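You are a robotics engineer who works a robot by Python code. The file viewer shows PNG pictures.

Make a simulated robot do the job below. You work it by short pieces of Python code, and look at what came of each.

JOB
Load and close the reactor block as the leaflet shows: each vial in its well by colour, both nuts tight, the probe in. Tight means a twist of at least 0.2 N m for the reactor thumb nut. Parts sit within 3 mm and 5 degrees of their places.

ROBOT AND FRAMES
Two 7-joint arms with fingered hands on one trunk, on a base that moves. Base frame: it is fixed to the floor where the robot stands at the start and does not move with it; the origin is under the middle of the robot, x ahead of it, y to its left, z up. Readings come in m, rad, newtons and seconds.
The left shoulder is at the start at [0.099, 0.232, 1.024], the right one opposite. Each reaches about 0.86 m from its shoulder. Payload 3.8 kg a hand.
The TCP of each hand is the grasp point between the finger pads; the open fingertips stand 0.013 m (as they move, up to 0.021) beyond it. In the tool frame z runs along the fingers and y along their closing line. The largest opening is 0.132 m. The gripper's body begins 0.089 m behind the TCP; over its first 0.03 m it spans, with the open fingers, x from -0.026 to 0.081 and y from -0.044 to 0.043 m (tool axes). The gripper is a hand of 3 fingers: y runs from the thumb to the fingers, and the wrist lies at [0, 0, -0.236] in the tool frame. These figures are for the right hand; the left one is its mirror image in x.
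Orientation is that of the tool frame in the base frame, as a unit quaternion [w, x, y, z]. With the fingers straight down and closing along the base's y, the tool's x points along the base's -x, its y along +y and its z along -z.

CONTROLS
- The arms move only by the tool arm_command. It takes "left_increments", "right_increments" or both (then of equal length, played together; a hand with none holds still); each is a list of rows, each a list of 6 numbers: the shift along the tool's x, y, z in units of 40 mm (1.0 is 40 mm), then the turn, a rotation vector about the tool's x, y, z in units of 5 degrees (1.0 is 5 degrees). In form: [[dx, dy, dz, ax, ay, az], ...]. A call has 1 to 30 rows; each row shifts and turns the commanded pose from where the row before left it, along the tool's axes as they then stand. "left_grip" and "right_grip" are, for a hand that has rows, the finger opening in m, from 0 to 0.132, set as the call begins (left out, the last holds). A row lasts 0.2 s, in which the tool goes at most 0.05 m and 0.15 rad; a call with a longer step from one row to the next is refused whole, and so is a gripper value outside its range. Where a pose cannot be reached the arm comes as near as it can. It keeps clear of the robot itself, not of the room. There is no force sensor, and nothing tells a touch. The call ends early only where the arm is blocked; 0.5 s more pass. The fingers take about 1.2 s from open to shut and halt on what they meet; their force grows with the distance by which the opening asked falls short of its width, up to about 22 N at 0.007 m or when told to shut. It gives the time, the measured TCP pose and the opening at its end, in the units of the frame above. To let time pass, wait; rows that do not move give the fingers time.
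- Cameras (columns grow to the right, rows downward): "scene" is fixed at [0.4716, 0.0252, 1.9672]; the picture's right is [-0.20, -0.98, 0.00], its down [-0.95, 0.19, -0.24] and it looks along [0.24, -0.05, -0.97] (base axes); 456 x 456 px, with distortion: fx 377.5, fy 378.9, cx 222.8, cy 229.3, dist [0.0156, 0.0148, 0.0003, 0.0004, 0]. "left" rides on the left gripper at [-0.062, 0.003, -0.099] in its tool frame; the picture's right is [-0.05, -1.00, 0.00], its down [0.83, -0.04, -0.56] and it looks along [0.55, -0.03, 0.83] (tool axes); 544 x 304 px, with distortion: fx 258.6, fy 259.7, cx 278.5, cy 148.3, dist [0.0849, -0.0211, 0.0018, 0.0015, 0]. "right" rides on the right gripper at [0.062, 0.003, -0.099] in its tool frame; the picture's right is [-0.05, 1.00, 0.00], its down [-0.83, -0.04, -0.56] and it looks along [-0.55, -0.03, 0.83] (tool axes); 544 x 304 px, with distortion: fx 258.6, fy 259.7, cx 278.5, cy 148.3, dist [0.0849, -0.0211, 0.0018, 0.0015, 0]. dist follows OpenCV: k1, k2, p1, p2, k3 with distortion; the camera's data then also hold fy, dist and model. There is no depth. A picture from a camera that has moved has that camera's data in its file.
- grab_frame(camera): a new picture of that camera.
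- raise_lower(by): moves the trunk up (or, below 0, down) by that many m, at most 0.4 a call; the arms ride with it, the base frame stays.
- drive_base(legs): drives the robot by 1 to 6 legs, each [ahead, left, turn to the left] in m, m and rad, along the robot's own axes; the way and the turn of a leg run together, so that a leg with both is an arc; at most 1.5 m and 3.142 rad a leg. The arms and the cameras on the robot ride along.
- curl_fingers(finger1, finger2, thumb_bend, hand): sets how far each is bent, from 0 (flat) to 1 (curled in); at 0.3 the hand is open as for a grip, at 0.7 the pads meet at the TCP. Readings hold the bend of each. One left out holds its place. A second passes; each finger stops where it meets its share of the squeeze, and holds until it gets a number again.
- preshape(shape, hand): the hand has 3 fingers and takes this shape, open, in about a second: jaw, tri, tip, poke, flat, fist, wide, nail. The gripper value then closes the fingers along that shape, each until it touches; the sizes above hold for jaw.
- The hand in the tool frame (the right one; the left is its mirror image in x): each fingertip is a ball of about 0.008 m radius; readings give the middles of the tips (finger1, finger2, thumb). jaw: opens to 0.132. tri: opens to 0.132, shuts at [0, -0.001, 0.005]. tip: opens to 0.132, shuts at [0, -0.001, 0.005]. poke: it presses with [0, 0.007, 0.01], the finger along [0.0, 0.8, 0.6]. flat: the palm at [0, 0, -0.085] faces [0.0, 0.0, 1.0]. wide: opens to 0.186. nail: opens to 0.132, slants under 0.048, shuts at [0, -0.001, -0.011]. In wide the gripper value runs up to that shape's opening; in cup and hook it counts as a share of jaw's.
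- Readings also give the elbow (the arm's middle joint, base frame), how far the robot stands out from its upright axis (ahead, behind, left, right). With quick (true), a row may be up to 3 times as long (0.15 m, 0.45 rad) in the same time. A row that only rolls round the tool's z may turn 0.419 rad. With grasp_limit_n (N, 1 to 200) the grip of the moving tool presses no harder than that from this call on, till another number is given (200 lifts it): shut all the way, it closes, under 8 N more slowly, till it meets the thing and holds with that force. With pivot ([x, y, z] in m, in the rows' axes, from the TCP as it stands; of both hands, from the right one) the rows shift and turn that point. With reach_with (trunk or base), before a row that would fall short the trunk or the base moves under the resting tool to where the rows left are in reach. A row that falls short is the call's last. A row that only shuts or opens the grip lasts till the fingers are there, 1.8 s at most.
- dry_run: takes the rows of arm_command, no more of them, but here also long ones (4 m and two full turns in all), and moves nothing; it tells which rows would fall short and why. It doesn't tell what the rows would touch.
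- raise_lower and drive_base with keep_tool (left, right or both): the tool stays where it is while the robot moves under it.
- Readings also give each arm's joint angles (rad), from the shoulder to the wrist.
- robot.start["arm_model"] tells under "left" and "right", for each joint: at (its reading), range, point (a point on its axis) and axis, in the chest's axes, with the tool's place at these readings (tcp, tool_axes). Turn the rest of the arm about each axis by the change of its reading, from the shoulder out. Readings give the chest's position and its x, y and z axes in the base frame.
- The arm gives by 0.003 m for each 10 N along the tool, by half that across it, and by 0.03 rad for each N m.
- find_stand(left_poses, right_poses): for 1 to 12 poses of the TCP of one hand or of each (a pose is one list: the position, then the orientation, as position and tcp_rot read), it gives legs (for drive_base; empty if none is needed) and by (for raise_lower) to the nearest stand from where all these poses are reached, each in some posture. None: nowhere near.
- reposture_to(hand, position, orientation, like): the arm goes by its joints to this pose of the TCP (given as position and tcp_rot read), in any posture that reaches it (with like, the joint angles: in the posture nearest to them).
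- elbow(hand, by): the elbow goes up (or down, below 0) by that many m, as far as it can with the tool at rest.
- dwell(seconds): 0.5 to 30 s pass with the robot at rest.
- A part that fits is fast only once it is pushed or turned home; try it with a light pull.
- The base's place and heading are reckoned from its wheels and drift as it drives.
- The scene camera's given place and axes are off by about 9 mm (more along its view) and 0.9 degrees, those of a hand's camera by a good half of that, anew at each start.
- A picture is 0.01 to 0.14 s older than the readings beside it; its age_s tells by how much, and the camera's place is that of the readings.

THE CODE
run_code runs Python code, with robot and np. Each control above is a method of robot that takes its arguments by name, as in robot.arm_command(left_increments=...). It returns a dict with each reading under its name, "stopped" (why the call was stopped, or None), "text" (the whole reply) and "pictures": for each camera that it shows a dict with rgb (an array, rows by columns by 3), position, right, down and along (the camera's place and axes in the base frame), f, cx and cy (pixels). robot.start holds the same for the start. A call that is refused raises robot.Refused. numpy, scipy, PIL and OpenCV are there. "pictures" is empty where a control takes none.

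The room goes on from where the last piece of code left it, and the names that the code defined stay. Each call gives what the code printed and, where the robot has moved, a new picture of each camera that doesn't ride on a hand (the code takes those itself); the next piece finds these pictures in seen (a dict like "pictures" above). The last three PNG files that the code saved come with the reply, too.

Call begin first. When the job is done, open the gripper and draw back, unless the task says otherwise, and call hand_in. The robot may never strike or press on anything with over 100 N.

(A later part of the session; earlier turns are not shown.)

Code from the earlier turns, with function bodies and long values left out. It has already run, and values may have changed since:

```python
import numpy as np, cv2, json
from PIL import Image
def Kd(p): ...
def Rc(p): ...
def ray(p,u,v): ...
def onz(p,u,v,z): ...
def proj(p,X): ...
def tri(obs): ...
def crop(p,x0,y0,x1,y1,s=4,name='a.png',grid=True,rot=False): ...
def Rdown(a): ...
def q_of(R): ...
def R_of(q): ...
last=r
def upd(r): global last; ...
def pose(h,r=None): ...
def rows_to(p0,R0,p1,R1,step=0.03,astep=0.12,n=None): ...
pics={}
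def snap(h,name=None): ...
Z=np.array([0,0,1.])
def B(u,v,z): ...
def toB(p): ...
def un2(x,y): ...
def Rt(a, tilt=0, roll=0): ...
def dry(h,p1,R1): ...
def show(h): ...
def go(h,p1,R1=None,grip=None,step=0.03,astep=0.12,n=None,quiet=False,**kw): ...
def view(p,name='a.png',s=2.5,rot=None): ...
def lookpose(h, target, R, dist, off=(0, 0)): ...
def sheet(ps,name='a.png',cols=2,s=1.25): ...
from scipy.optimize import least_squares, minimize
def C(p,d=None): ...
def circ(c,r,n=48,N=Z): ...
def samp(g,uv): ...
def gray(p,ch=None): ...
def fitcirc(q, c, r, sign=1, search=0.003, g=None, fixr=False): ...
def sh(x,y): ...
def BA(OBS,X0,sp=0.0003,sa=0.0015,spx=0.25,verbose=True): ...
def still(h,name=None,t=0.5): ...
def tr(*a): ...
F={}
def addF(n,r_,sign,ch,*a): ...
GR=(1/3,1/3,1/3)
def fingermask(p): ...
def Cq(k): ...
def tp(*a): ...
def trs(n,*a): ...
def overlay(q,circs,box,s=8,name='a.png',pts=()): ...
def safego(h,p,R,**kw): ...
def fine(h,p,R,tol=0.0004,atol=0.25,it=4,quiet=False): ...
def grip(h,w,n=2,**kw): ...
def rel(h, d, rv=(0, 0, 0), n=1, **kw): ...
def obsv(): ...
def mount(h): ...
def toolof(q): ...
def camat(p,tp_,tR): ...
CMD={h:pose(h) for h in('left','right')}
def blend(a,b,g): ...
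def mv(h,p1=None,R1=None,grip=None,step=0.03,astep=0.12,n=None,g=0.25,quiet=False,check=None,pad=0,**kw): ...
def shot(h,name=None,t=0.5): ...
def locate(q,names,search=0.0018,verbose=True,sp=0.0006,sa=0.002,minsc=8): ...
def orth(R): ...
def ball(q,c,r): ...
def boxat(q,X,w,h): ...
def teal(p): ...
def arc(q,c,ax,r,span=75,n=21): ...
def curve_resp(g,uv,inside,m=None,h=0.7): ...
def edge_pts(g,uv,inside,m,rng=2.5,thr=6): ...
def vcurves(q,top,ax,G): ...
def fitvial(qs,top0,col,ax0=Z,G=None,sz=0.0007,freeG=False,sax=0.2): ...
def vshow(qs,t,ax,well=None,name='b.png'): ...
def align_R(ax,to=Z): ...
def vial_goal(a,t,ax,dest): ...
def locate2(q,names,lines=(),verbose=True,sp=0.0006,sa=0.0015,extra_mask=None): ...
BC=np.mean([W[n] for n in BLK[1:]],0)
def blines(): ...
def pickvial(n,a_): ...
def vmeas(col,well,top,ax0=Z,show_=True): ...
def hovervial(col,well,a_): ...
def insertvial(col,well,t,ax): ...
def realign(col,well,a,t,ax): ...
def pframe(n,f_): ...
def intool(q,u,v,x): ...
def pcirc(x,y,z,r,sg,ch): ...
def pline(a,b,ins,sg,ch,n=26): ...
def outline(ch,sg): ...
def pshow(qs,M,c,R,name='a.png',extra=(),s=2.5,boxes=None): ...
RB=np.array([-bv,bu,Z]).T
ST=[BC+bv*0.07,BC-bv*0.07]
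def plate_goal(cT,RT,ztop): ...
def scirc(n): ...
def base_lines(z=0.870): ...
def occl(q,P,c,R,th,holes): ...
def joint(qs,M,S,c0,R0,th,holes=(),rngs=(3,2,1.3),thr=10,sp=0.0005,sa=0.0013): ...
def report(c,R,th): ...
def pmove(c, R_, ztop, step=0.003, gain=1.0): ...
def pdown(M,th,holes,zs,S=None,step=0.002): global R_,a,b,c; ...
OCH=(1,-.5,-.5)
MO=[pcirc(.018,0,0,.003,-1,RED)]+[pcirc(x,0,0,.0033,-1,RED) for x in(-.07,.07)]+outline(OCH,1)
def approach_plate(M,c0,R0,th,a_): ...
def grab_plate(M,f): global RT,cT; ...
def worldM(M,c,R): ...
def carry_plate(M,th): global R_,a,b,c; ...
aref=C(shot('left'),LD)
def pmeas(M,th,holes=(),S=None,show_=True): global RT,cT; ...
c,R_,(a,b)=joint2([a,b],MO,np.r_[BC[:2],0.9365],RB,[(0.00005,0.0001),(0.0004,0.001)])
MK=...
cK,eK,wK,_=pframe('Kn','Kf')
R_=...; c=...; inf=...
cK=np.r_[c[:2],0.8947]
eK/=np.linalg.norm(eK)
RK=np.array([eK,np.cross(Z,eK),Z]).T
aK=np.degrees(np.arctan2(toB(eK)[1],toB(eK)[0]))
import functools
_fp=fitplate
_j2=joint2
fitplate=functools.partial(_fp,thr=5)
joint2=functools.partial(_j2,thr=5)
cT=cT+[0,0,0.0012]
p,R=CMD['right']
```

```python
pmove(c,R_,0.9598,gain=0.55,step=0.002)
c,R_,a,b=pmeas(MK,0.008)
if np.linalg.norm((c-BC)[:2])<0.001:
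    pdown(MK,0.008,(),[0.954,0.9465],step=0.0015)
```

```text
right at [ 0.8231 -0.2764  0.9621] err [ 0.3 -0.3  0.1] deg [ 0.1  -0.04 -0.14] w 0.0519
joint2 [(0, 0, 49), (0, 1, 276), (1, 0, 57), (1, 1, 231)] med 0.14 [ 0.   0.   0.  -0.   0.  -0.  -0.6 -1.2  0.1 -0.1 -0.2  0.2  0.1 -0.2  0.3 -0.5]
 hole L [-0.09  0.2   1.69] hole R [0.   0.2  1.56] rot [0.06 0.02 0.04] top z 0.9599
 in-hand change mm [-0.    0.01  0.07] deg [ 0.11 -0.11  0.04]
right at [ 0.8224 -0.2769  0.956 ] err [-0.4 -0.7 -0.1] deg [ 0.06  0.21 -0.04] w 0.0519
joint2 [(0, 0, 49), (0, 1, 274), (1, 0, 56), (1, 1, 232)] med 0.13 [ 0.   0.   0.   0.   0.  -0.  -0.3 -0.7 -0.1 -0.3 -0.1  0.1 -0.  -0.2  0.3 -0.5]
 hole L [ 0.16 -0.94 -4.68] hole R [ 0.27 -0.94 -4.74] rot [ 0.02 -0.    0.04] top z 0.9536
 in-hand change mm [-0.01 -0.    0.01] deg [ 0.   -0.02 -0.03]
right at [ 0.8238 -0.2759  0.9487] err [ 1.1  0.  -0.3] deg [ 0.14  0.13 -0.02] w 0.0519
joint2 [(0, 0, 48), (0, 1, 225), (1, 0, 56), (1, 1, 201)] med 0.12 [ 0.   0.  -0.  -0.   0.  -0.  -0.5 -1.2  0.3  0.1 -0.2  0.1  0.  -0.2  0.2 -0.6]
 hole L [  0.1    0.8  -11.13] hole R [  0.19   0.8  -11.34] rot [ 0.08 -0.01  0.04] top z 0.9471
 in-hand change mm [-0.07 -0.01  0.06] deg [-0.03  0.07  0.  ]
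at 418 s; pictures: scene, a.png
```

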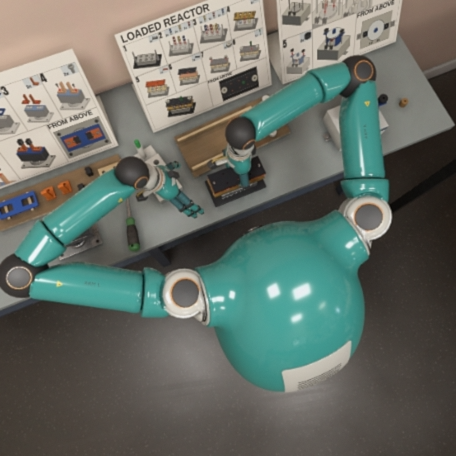

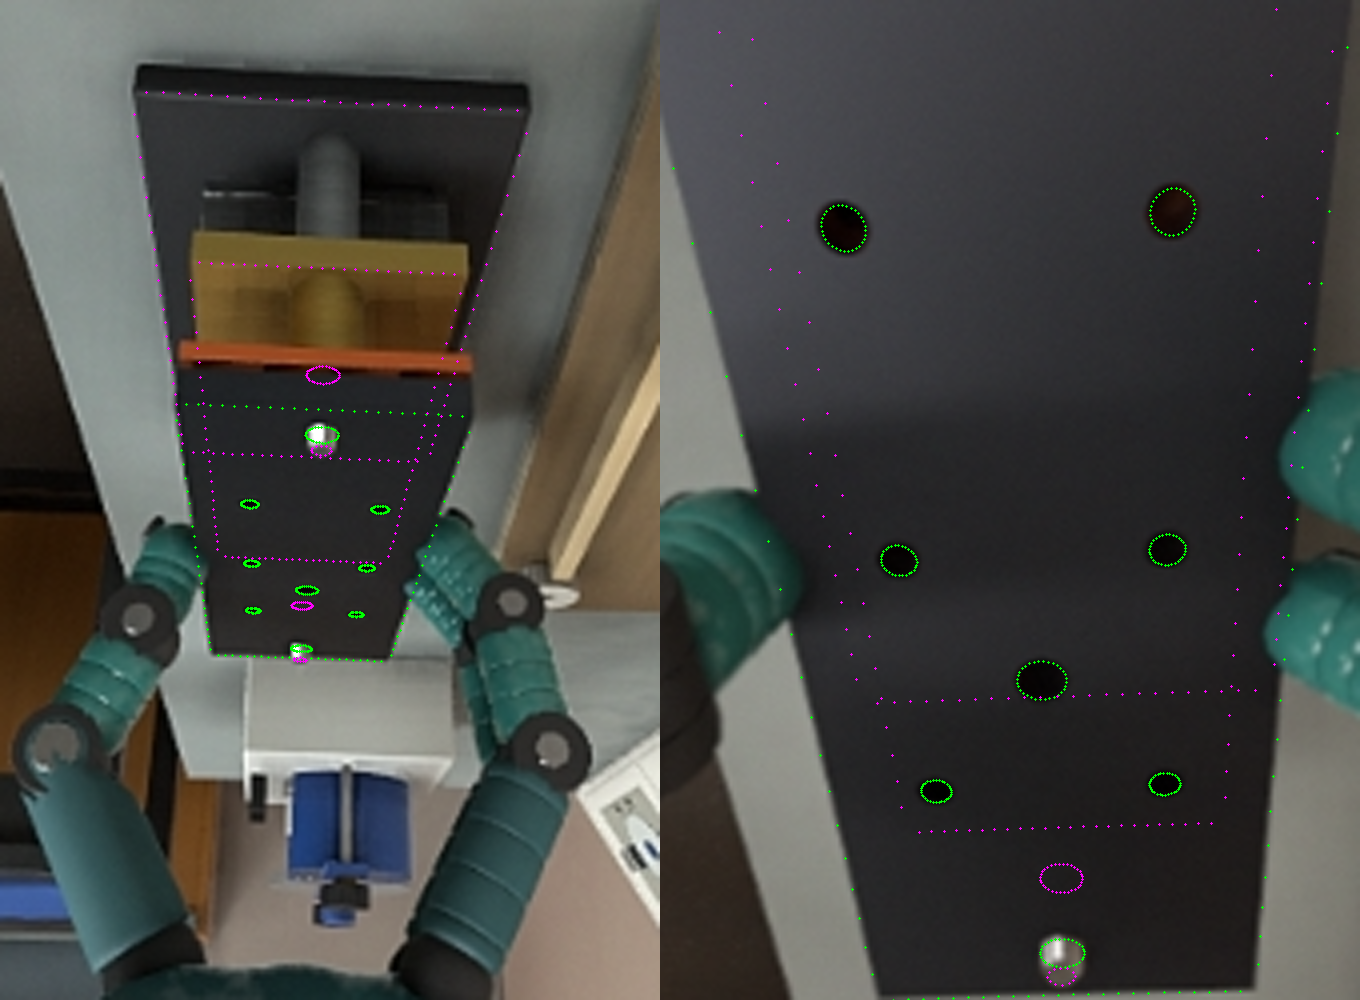

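```python
p,R=CMD['right']; mv('right',p-Z*0.0024,R,g=0,step=0.0015)
c,R_,a,b=pmeas(MK,0.008,show_=False)
grip('right',0.072,n=3)
p,R=CMD['right']; mv('right',p+Z*0.055,R,step=0.012)
a=dict(aref); a['rgb']=shot('left')['rgb']; b=shot('right')
c,R_,(a,b)=joint2([a,b],MK,np.r_[BC[:2],0.9446],RB,[(0.00005,0.0001),(0.0004,0.001)]); report(c,R_,0.008)
cKf,RKf=c.copy(),R_.copy()
pshow([a,b],MK,c,R_,'b.png',extra=[circ(s_,0.002,12) for s_ in ST],s=4,boxes=[(200,40,365,290),(180,0,355,250)])
N1=F['N1']['X'];N2=F['N2']['X']; nv=[]
mv('right',B(0.93,-0.40,1.0),Rt(150),grip=0.09)
for tgt,a_,t_,d_ in[(N1,180,10,0.16),(N1,100,0,0.17),(N2,100,5,0.16),(N2,180,10,0.17)]:
    R=Rt(a_,t_); p=lookpose('right',tgt,R,d_); print(toB(p))
    mv('right',p+Z*0.02,R,quiet=True);mv('right',p,R); nv.append(shot('right'))
sheet(nv)
```

```text
right at [ 0.8227 -0.2757  0.9472] err [0.  0.1 0.6] deg [ 0.14  0.13 -0.02] w 0.0519
joint2 [(0, 0, 48), (0, 1, 229), (1, 0, 56), (1, 1, 192)] med 0.15 [ 0.   0.  -0.  -0.   0.  -0.  -0.2 -0.9  0.1 -0.1 -0.2  0.2 -0.  -0.3  0.1 -0.5]
 hole L [ -0.35   0.75 -13.39] hole R [ -0.26   0.75 -13.31] rot [-0.03 -0.07  0.03] top z 0.9449
 in-hand change mm [-0.1   0.02 -0.01] deg [-0.03 -0.15  0.05]
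grip 0.0717 [[0.0121, 0.0448, 0.0048], [-0.0124, 0.0442, 0.0046], [-0.001, -0.0446, 0.004]]
right at [ 0.8221 -0.276   1.0012] err [-0.6 -0.2 -0.4] deg [ 0.14  0.13 -0.02] w 0.0717
joint2 [(0, 0, 70), (0, 1, 230), (1, 0, 49), (1, 1, 217)] med 0.14 [ 0.  -0.   0.   0.   0.  -0.   0.   0.4 -0.4 -0.8  0.   0.1 -0.1 -0.3  0.2 -0.3]
 hole L [ -0.08   0.05 -13.88] hole R [ -0.28   0.05 -13.61] rot [-0.11  0.03 -0.08] top z 0.9446
right at [ 0.9305 -0.3996  1.0003] err [0.5 0.4 0.3] deg [0.15 0.07 0.23] w 0.0876
[ 0.9099 -0.446   0.9285]
right at [ 0.9112 -0.4449  0.9279] err [ 1.2  1.1 -0.6] deg [-0.07  0.15  0.06] w 0.0876
[ 0.9265 -0.4153  0.9327]
right at [ 0.9275 -0.4157  0.9326] err [ 0.9 -0.4 -0.1] deg [ 0.    0.16 -0.11] w 0.0876
[ 1.0397 -0.4549  0.9245]
right at [ 1.0392 -0.4535  0.9233] err [-0.6  1.3 -1.2] deg [-0.05  0.07 -0.08] w 0.0876
[ 1.0179 -0.4767  0.9355]
right at [ 1.0179 -0.4758  0.9366] err [-0.   0.9  1.1] deg [-0.21 -0.07 -0.04] w 0.0876
at 440 s; pictures: scene, b.png, a.png
```

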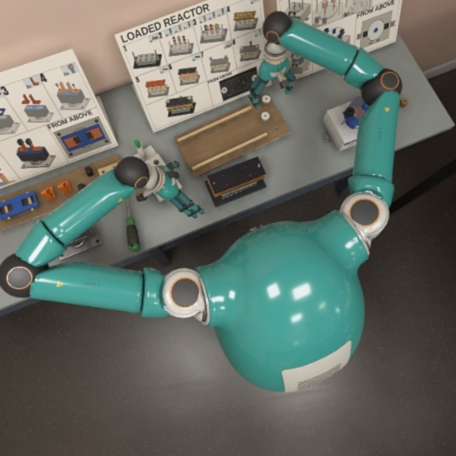

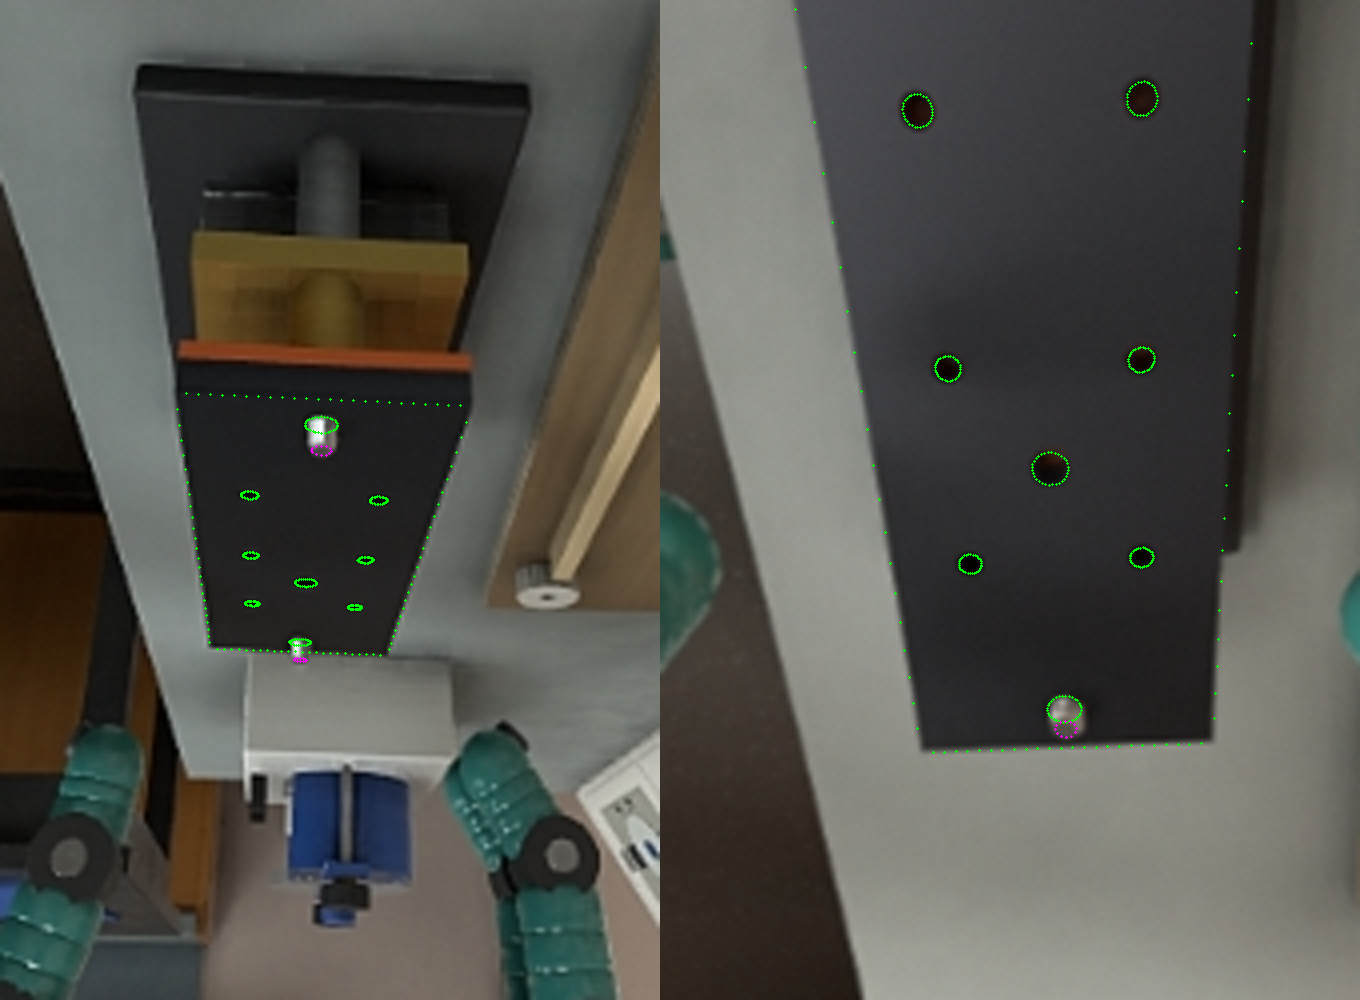

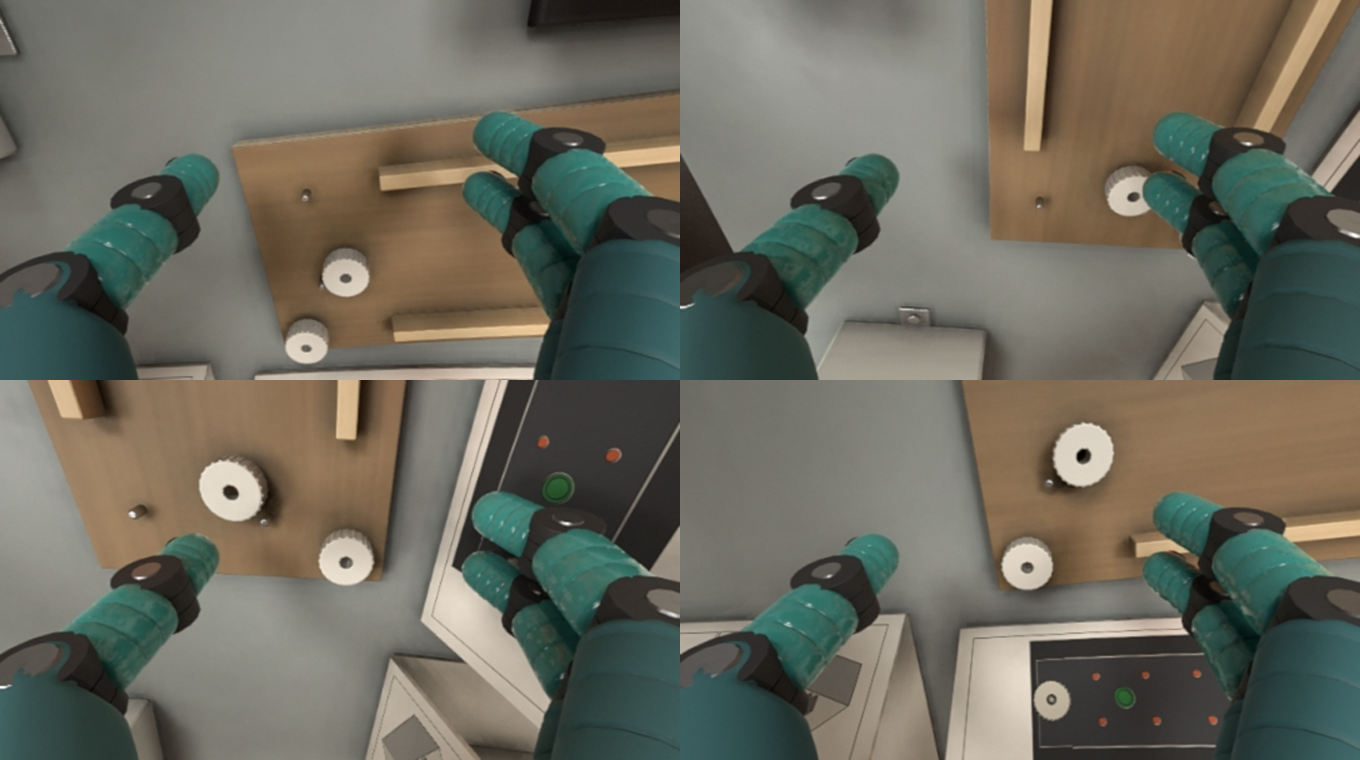

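```python
for i,q in enumerate(nv): pics[f'n{i}']=q
def trq(n,*a):
    X,e=tri([(pics[k],*sh(x,y)) for k,x,y in a]); print(n,toB(X),e); return X
N1=trq('N1',('n0',346,278),('n1',1133,197),('n2',231,492),('n3',1083,456))
N2=trq('N2',('n0',306,348),('n2',346,562),('n3',1027,567))
trq('peg1',('n0',306,197),('n1',1039,205),('n2',133,514)); trq('peg2',('n0',322,287),('n2',265,522),('n3',1048,484))
trq('board corner',('n0',234,146),('n1',990,239),('n2',104,568))
trq('rail end',('n0',380,177),('n1',1024,150),('n2',62,417))
Image.fromarray(np.vstack([crop(nv[2],90,40,320,180,5,None),crop(nv[0],190,160,420,300,5,None)])).save('a.png')
```

```text
N1 [ 0.99   -0.4484  0.8879] [array([-1.3,  1.2]), array([-0.2, -1.7]), array([-0.6,  0.4]), array([ 0.4, -0.1])]
N2 [ 1.0437 -0.4761  0.8868] [array([-0.7,  0.4]), array([ 0.2, -0.5]), array([ 0.4, -0.4])]
peg1 [ 0.9424 -0.4673  0.8798] [array([-1.2,  1. ]), array([-0.4, -0.8]), array([-0.5, -0.7])]
peg2 [ 1.0028 -0.4636  0.8792] [array([-0.9,  0.2]), array([ 0.4, -0.3]), array([ 0.8, -0.5])]
board corner [ 0.9157 -0.5042  0.8719] [array([-3. ,  1.6]), array([ 0.3, -1.9]), array([-1.7, -0.9])]
rail end [ 0.9293 -0.4284  0.8872] [array([-1.,  1.]), array([-0.2, -1.6]), array([-1. ,  0.3])]
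at 440 s; pictures: a.png
```

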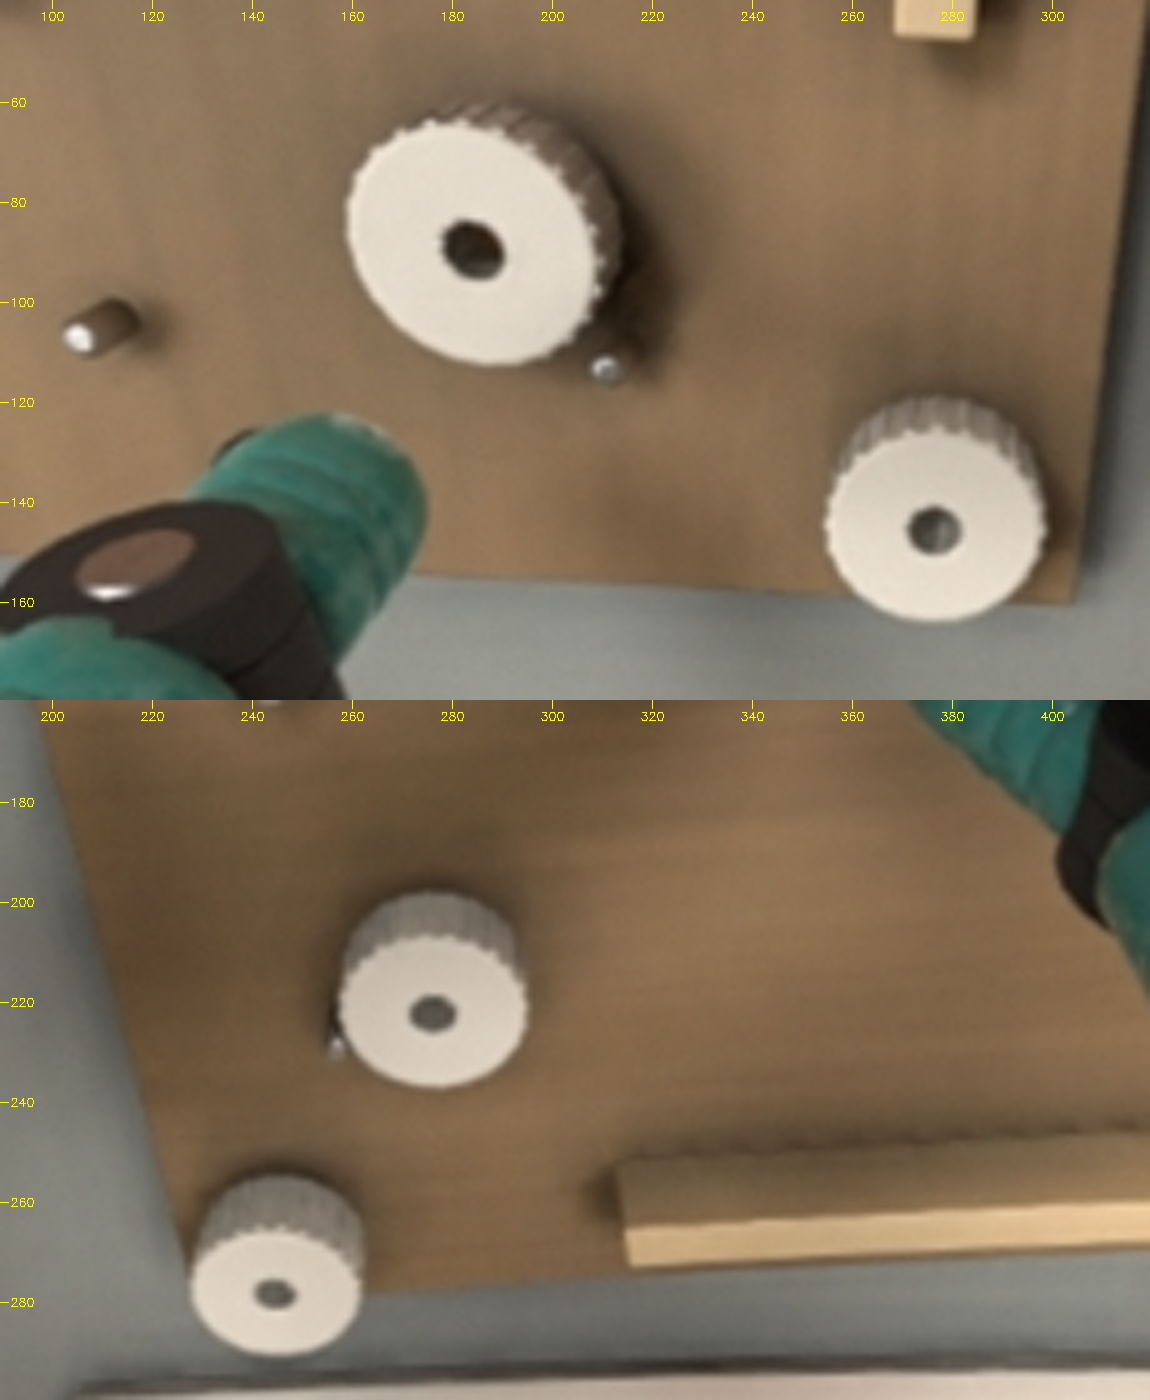

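```python
def fitnut(qs,c0,r0=0.0138,rh=0.003,ax0=Z,free=False,sp=0.003,sz=0.003,sax=0.001,rngs=(5,3,2,1.5),hole=True):
    im=[(gray(q,(0,.5,.5)),teal(q)) for q in qs]; x=np.zeros(7)
    def un(x):
        ax=ax0+np.r_[x[3:5],0]*1e-2; return c0+x[:3]*1e-3,ax/np.linalg.norm(ax),r0+x[5]*1e-3,rh+x[6]*1e-3
    def cur(x):
        c,ax,r1,r2=un(x); return c,[(circ(c,r1,64,ax),1)]+([(circ(c,r2,32,ax),-1)] if hole else [])
    for rng in rngs:
        c,cs=cur(x); ed=[[edge_pts(sg*g,proj(q,P),proj(q,c)[0],m,rng if sg>0 else min(rng,3),12) for P,sg in cs] for q,(g,m) in zip(qs,im)]
        def f(x):
            c,cs=cur(x); out=[(((proj(q,P)-e)*nn).sum(1))[ok]/(0.8 if sg>0 else 0.5) for q,es in zip(qs,ed) for (P,sg),(e,nn,ok) in zip(cs,es)]
            return np.concatenate(out+[x[:2]*1e-3/sp,[x[2]*1e-3/sz],x[3:5]*1e-2/sax,x[5:7]/(1 if free else 0.05)])
        res=least_squares(f,x,loss='soft_l1',f_scale=0.7); x=res.x
    return un(x)+((len(res.fun)-7,round(float(np.median(np.abs(res.fun[:-7])))*0.7,2)),)
o1=fitnut([nv[0],nv[2],nv[3]],N1,free=True); o2=fitnut([nv[0],nv[2],nv[3]],N2,free=True)
for o in(o1,o2): print(toB(o[0]),o[1:])
N1,N2=o1[0],o2[0]
cs=[]
for o in(o1,o2): cs+=[(o[0],o[2]),(o[0],o[3]),(o[0]-Z*0.016,o[2])]
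Image.fromarray(np.vstack([overlay(nv[2],cs,(140,50,310,170),6,None),overlay(nv[0],cs,(180,180,350,300),6,None)])).save('a.png')
```

```text
[ 0.9899 -0.4484  0.8871] (array([ 0., -0.,  1.]), np.float64(0.01316117185755589), np.float64(0.0031876955490711925), (287, 0.34))
[ 1.0436 -0.4763  0.8869] (array([ 0.0001, -0.    ,  1.    ]), np.float64(0.013269892086375695), np.float64(0.0032110512678883117), (280, 0.37))
at 440 s; pictures: a.png
```

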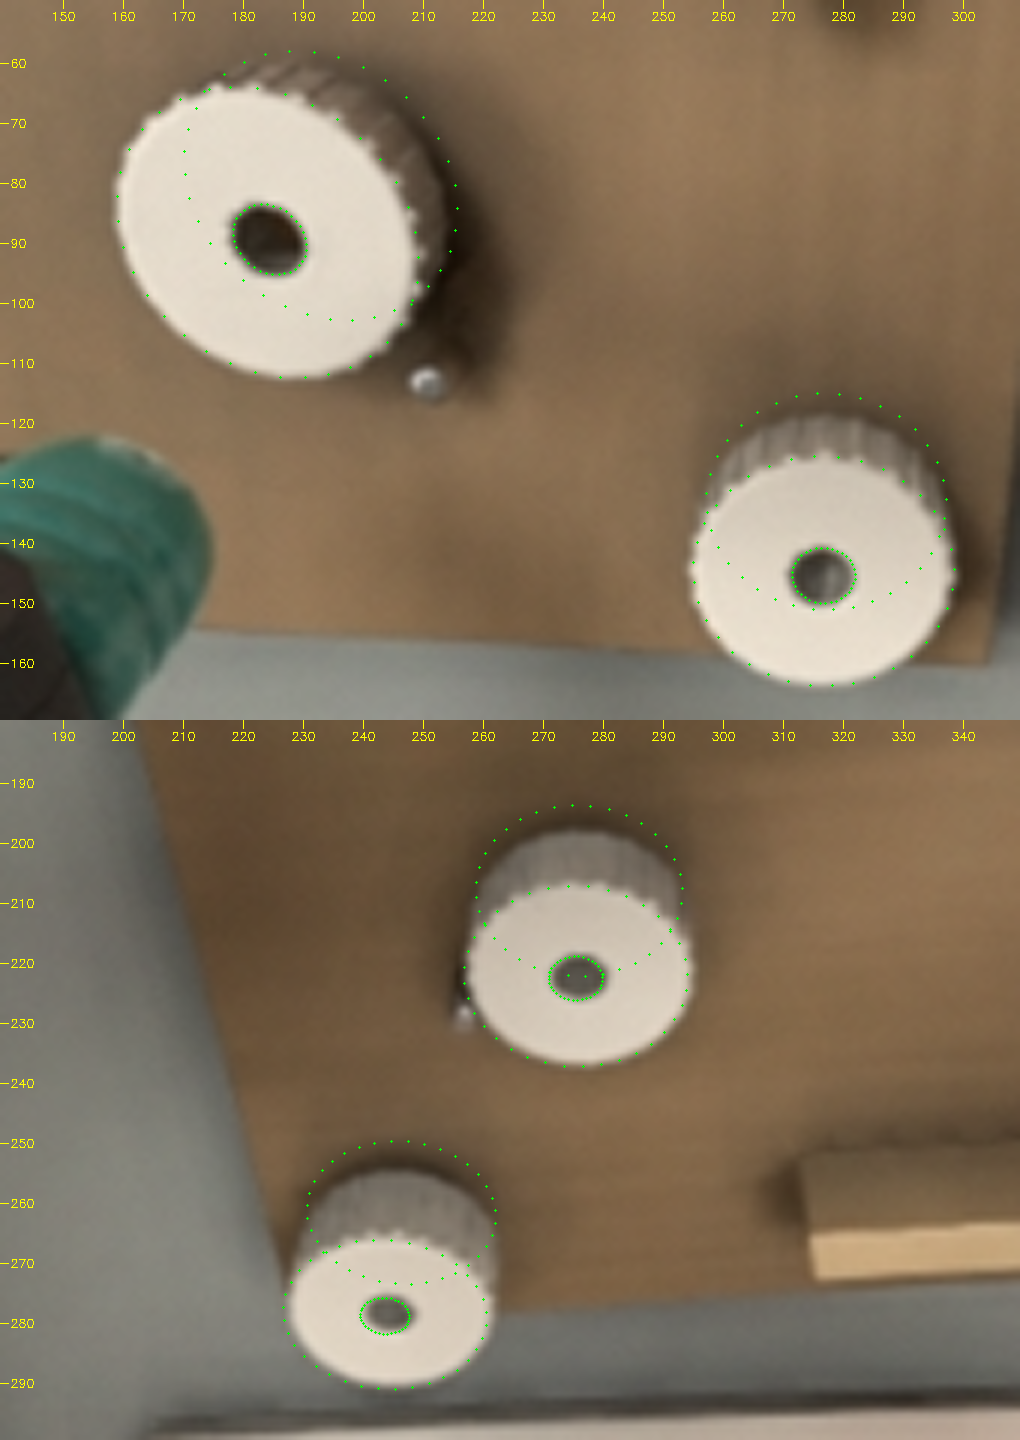

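```python
NR=0.0132;NH=0.0032;NYO=0.0015
R=Rt(270,42); mv('left',B(0.822,-0.105,0.975),R); show('left')
p,R=CMD['right']; mv('right',np.r_[p[:2],0.96],R,quiet=True)
def hovernut(N,a_):
    R=Rt(a_); tgt=N-R@np.array([0,NYO,0])-Z*0.0008
    mv('right',tgt+Z*0.07,R,grip=0.038,quiet=True)
    mv('right',tgt+Z*0.022,R,step=0.012)
    b=shot('right'); o=fitnut([b],N,NR,NH,sz=0.0002); d=o[0]-N; tp_,tR=toolof(b)
    print('nut offset',toB(d)*1e3,o[4],'hand',toB(tp_-d-tgt)*1e3)
    overlay(b,[(o[0],NR),(o[0],NH)],(180,40,380,200),5,'b.png')
    if np.linalg.norm(d)>0.003 or o[4][0]<50: raise RuntimeError('nut not there')
    CMD['right']=(tp_-d,tR); mv('right',tgt,R,step=0.006,g=0)
    b=shot('right'); o=fitnut([b],N,NR,NH,sz=0.0002); tp_,tR=toolof(b); print('nut in tool',tR.T@(o[0]-tp_)*1e3,o[4])
    overlay(b,[(o[0],NR),(o[0],NH)],(180,40,380,200),5,'b.png')
hovernut(N1,150)
view(shot('left'),'a.png',2)
```

```text
left at [ 0.8233 -0.1048  0.9738] err [ 1.3  0.2 -1.2] deg [ 0.09 -0.45 -0.03] w 0.1315
left uvz [ 0.8233 -0.1048  0.9738] x [-0.0056 -0.7442  0.6679] z [ 0.0055 -0.6679 -0.7442] w 0.1315 j [1.984, 1.838, -1.375, 2.396, -0.813, 0.873, 0.792]
right at [ 0.9906 -0.4496  0.9075] err [ 1.4  0.2 -0.8] deg [-0.07  0.15  0.  ] w 0.0379
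nut offset [-0.055  -0.3009 -0.0255] (95, 0.25) hand [ 0.3807  0.0382 21.284 ]
right at [ 0.9887 -0.4504  0.8858] err [-0.5 -0.7 -0.5] deg [-0.07  0.15  0.  ] w 0.0379
nut in tool [-0.4898  1.9242 -0.9427] (94, 0.17)
at 447 s; pictures: scene, b.png, a.png
```

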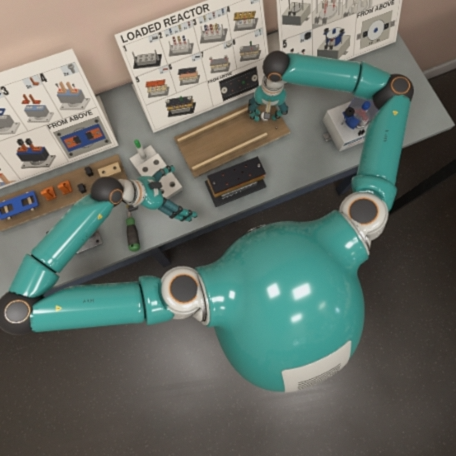

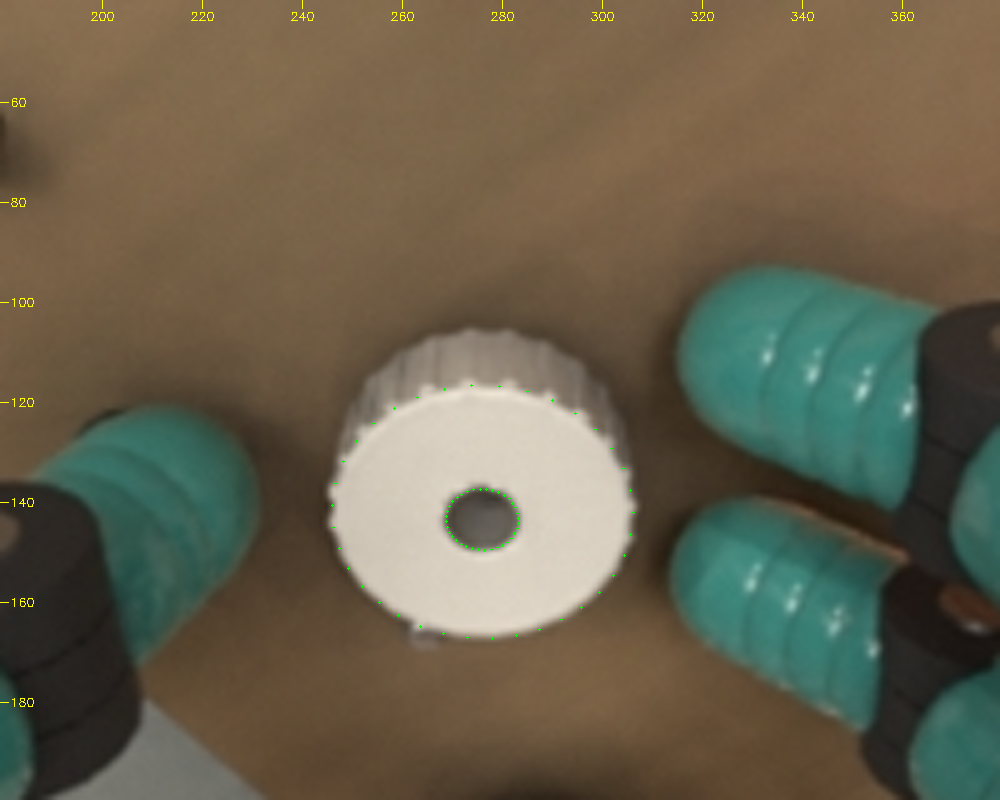

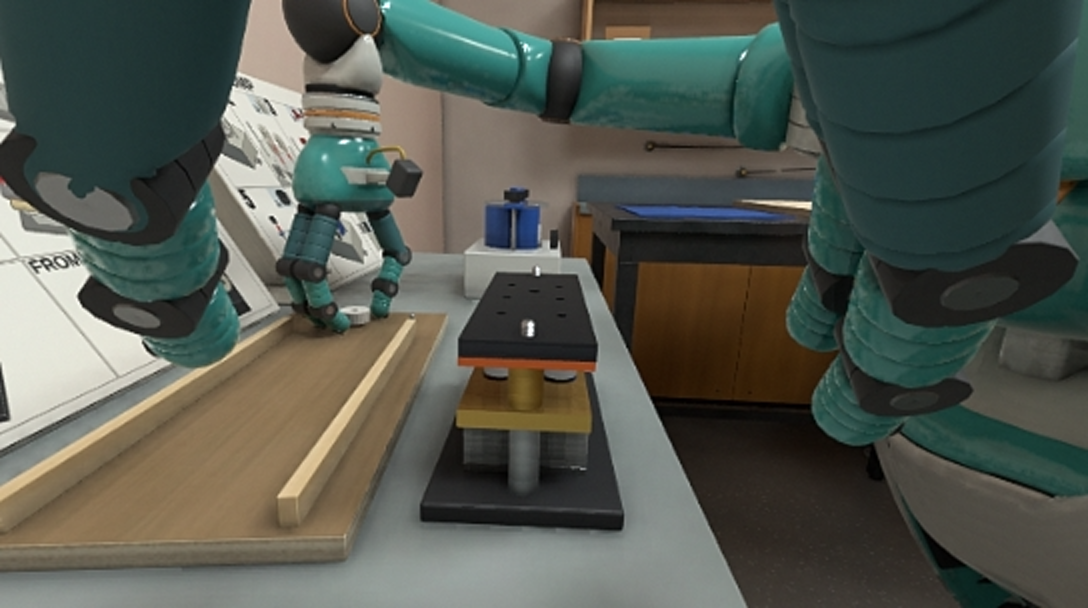

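```python
r=grip('right',0.0,n=3,grasp_limit_n=14)
p,R=CMD['right']; mv('right',p+Z*0.015,R,step=0.005,quiet=True); mv('right',np.r_[p[:2],0.99],R,step=0.02)
def nut_in_tool(nT0):
    b=shot('right'); tp_,tR=toolof(b); o=fitnut([b],tp_+tR@nT0,NR,NH,ax0=-tR[:,2],sz=0.0004,sax=0.02)
    nT=tR.T@(o[0]-tp_); print('nut in tool',np.round(nT*1e3,2),tR.T@o[1],o[4]); overlay(b,[(o[0],NR,o[1]),(o[0],NH,o[1])],(180,40,380,200),5,'b.png'); return nT
nT=nut_in_tool(np.array([0,0.0015,-0.001]))
mv('right',B(0.88,-0.32,0.99),Rt(240),step=0.02)
R=Rt(335); mv('right',np.r_[ST[0][:2],0.985]-R@(nT*[1,1,0]),R,step=0.02); show('right'); print(last['text'])
a=shot('left'); view(a,'a.png',2); crop(a,230,100,320,200,10,'c.png',rot=False);
```

```text
grip 0.0184 [[0.0125, 0.0159, 0.0047], [-0.0128, 0.0165, 0.0055], [0.0001, -0.0166, 0.0032]]
right at [ 0.9871 -0.4505  0.992 ] err [-2.1 -0.8  2. ] deg [0.04 0.11 0.  ] w 0.0171
nut in tool [-0.68  2.83 -1.05] [-0.0005 -0.0002 -1.    ] (64, 0.15)
right at [ 0.8785 -0.3195  0.9897] err [-1.5  0.5 -0.3] deg [0.36 0.04 0.06] w 0.0171
right at [ 0.826  -0.2038  0.9866] err [ 1.  -0.6  1.6] deg [ 0.04  0.11 -0.02] w 0.0169
right uvz [ 0.826  -0.2038  0.9866] x [ 0.9061 -0.423  -0.002 ] z [-0.0019  0.0006 -1.    ] w 0.0169 j [2.168, 0.595, -1.075, 1.897, 1.843, -1.759, -2.449]
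t: 458.4
left_position: [0.8288, 0.0523, 0.9735]
left_tcp_rot: [0.229, 0.72, -0.594, 0.275]
left_grip_width: 0.1315
left_shape: jaw
left_bend: [0.3, 0.3, 0.3]
left_fingertips: [[-0.012, 0.0744, 0.0056], [0.0121, 0.0736, 0.0059], [0.0003, -0.0758, 0.0042]]
left_joint angles: [2.011, 1.838, -1.401, 2.393, -0.803, 0.876, 0.789]
left_elbow: [0.5719, 0.4007, 1.1735]
right_position: [0.8496, -0.0441, 0.9866]
right_tcp_rot: [0.0, 0.992, -0.123, -0.001]
right_grip_width: 0.0169
right_shape: jaw
right_bend: [0.66, 0.65, 0.65]
right_fingertips: [[0.0125, 0.0159, 0.0047], [-0.0128, 0.0165, 0.0055], [0.0002, -0.0169, 0.0039]]
right_joint angles: [2.168, 0.595, -1.075, 1.897, 1.843, -1.759, -2.449]
right_elbow: [0.9479, -0.3216, 1.1575]
right joints allow a turn about the tool's z of: [5.934, -0.524]
trunk travel left (down, up): [-0.381, 0.101]
robot x, y, heading: [0.5064, -0.155, 0.188]
stands out: [0.469, 0.28, 0.609, 0.314]
chest position: [0.5478, -0.1474, 1.0796]
chest axes: [[0.8806, 0.168, -0.4431], [-0.1875, 0.9823, -0.0001], [0.4353, 0.0832, 0.8964]]
at 459 s; pictures: scene, b.png, a.png, c.png
```

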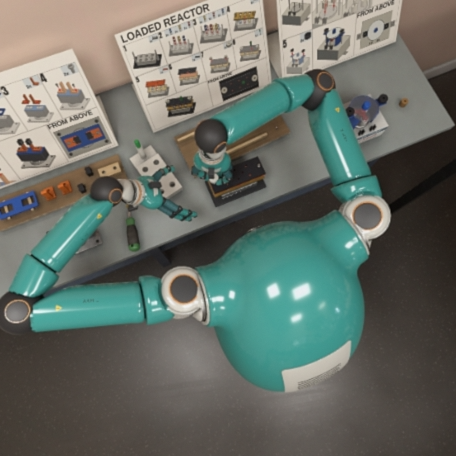

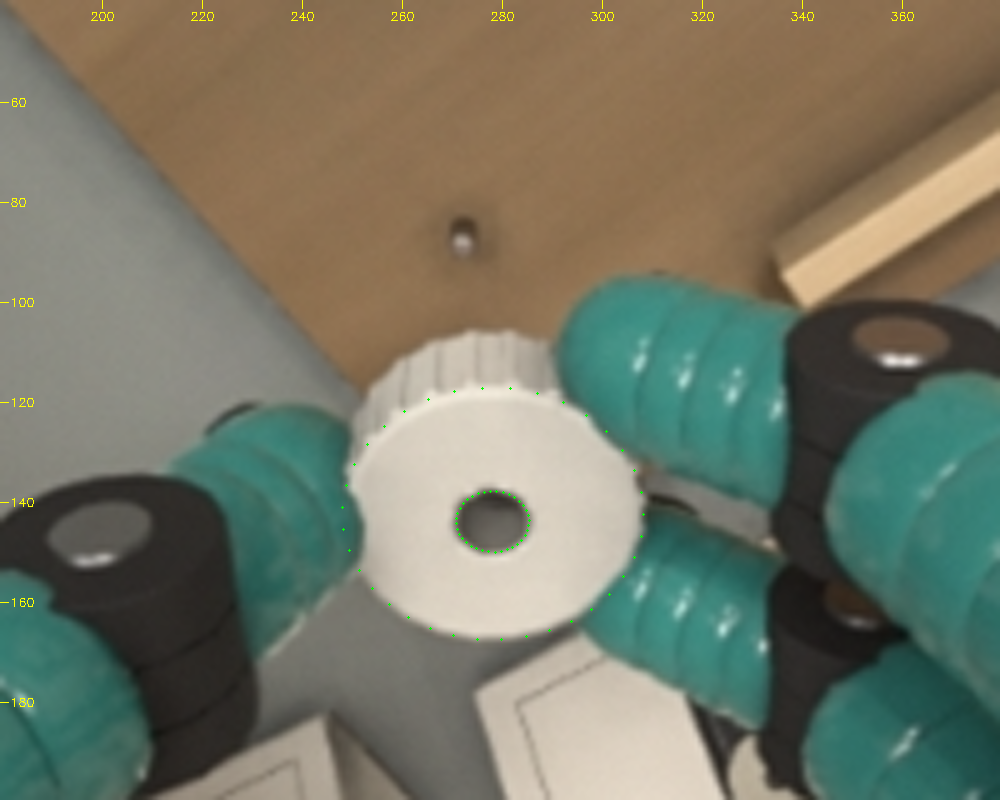

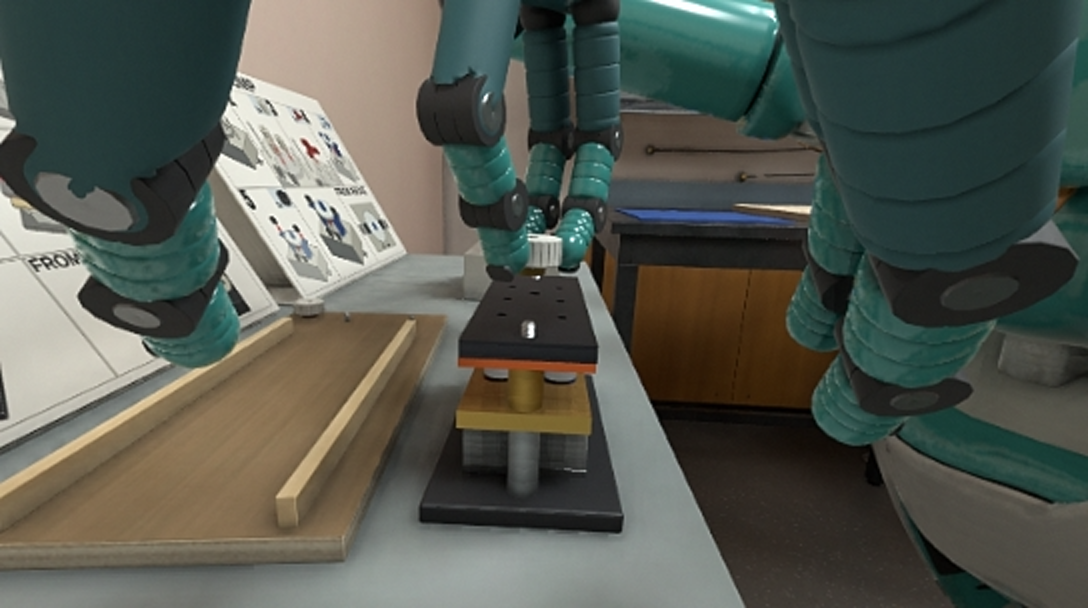

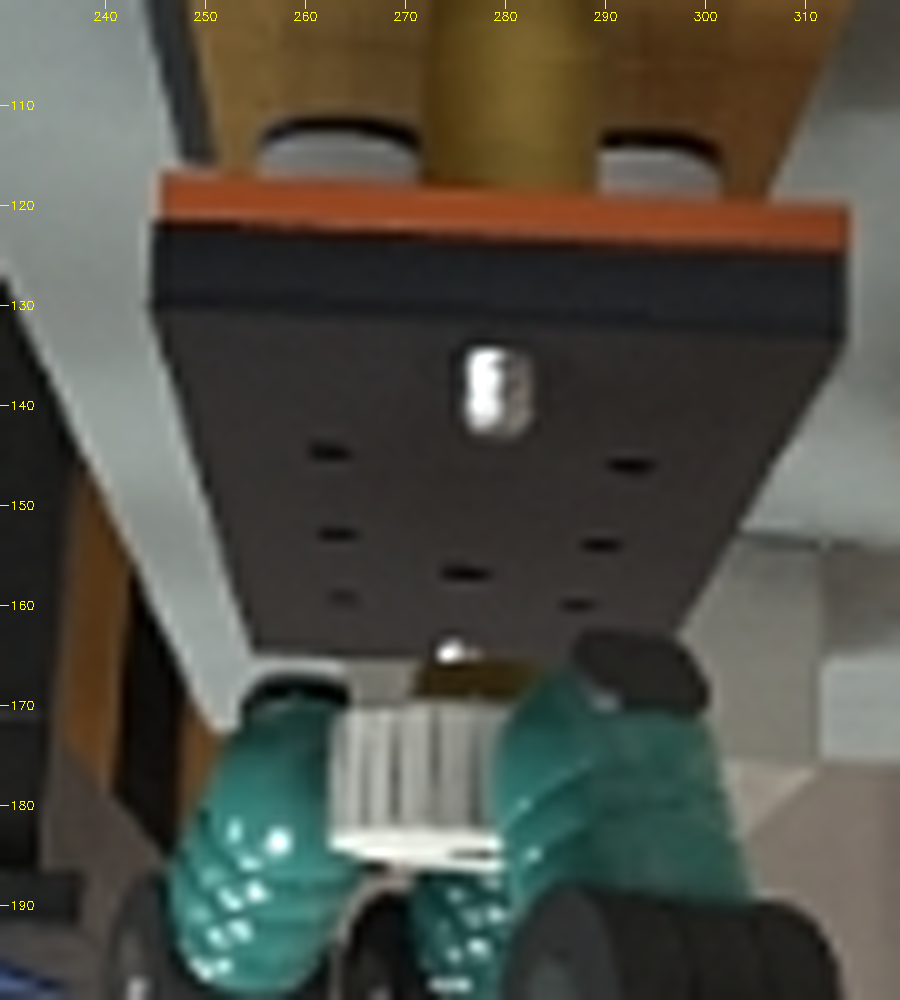

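```python
def locS(q,S,sp=0.0005,sa=0.0012,thr=5,mask=None,verbose=True):
    m=teal(q) if mask is None else np.maximum(teal(q),mask)
    gs={c[3]:gray(q,c[3]) for c in S}; d=np.zeros(8); cur=[]
    for P,ins,sg,ch in S:
        v=P-q['position']; vis=(v@q['along'])/np.linalg.norm(v,axis=1)>0.58
        if vis.sum()>3: cur.append((P[vis],ins,sg,ch,int(len(P)==32)))
    for rng in(3,1.8,1.3):
        qq=C(q,d[:6]); es=[edge_pts(sg*gs[ch],proj(qq,P),proj(qq,ins)[0],m,rng,thr) for P,ins,sg,ch,t in cur]
        P_=np.vstack([c[0][e[2]] for c,e in zip(cur,es)]);E_=np.vstack([e[0][e[2]] for e in es]);N_=np.vstack([e[1][e[2]] for e in es]);T_=np.concatenate([[c[4]]*int(e[2].sum()) for c,e in zip(cur,es)]).astype(int)
        f=lambda d:np.concatenate([(((proj(C(q,d[:6]),P_)-E_)*N_).sum(1)+d[6+T_]*1e3)/0.8,d[:3]/sp,d[3:6]/sa,d[6:]*1e3/0.4])
        res=least_squares(f,d,x_scale=1e-3,loss='soft_l1',f_scale=0.5); d=res.x
    if verbose: print('locS',q['h'],len(P_),'med',round(float(np.median(np.abs(res.fun[:-8])))*0.8,2),np.round(d*1e3,1))
    return C(q,d[:6])
cKf=np.r_[BC[:2]+B(-0.00015,0,0)[:2],0.9446]
SK=worldM(MK[:7]+MK[9:],cKf,RB)
def bright(q,t=150): return cv2.dilate((q['rgb'].min(2)>t).astype(np.uint8),np.ones((5,5))).astype(float)*0
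NHT=0.0155
def nutmeas(i,nT,show_=True):
    a=locS(shot('left'),SK+worldM(outline(OCH,1)[3:],np.r_[BC[:2],0.9366],RB)); b=locS(shot('right'),SK)
    tp_,tR=toolof(b); o=fitnut([b],tp_+tR@nT,NR,NH,ax0=-tR[:,2],sz=0.0003,sax=0.01)
    n=o[0]; print('nut top - stud tip',np.round(toB(n-ST[i])*1e3,2),'ax',toB(o[1])[:2],'in tool',np.round(tR.T@(n-tp_)*1e3,2),o[4])
    cs=[(n,NR),(n,NH),(n-Z*0.011,NR),(n-Z*NHT,0.006),(ST[i],0.002)]
    if show_:
        Image.fromarray(np.hstack([overlay(a,cs,boxat(a,n-Z*0.012,60,70),12,None)[::-1,::-1],overlay(b,cs+[(k[1],0.002) for k in SK[:7]],boxat(b,n-Z*0.012,130,168),5,None)])).save('a.png')
    return a,b,n
p,R=CMD['right']; mv('right',ST[0]+Z*(NHT+0.003)-R@nT,R,step=0.005)
a,b,n=nutmeas(0,nT)
```

```text
right at [ 0.8257 -0.2028  0.9681] err [0.6 0.4 0.4] deg [ 0.1  -0.06 -0.13] w 0.0169
locS left 53 med 0.1 [-0.  -0.2  0.   0.2 -0.  -0.  -0.  -0.3]
locS right 160 med 0.15 [-0.4  0.   0.6 -0.1 -0.3 -0.2  0.1 -0.7]
nut top - stud tip [-0.27  0.73 18.24] ax [-0.0188  0.0006] in tool [-1.29  2.64 -0.89] (67, 0.16)
at 461 s; pictures: scene, a.png
```

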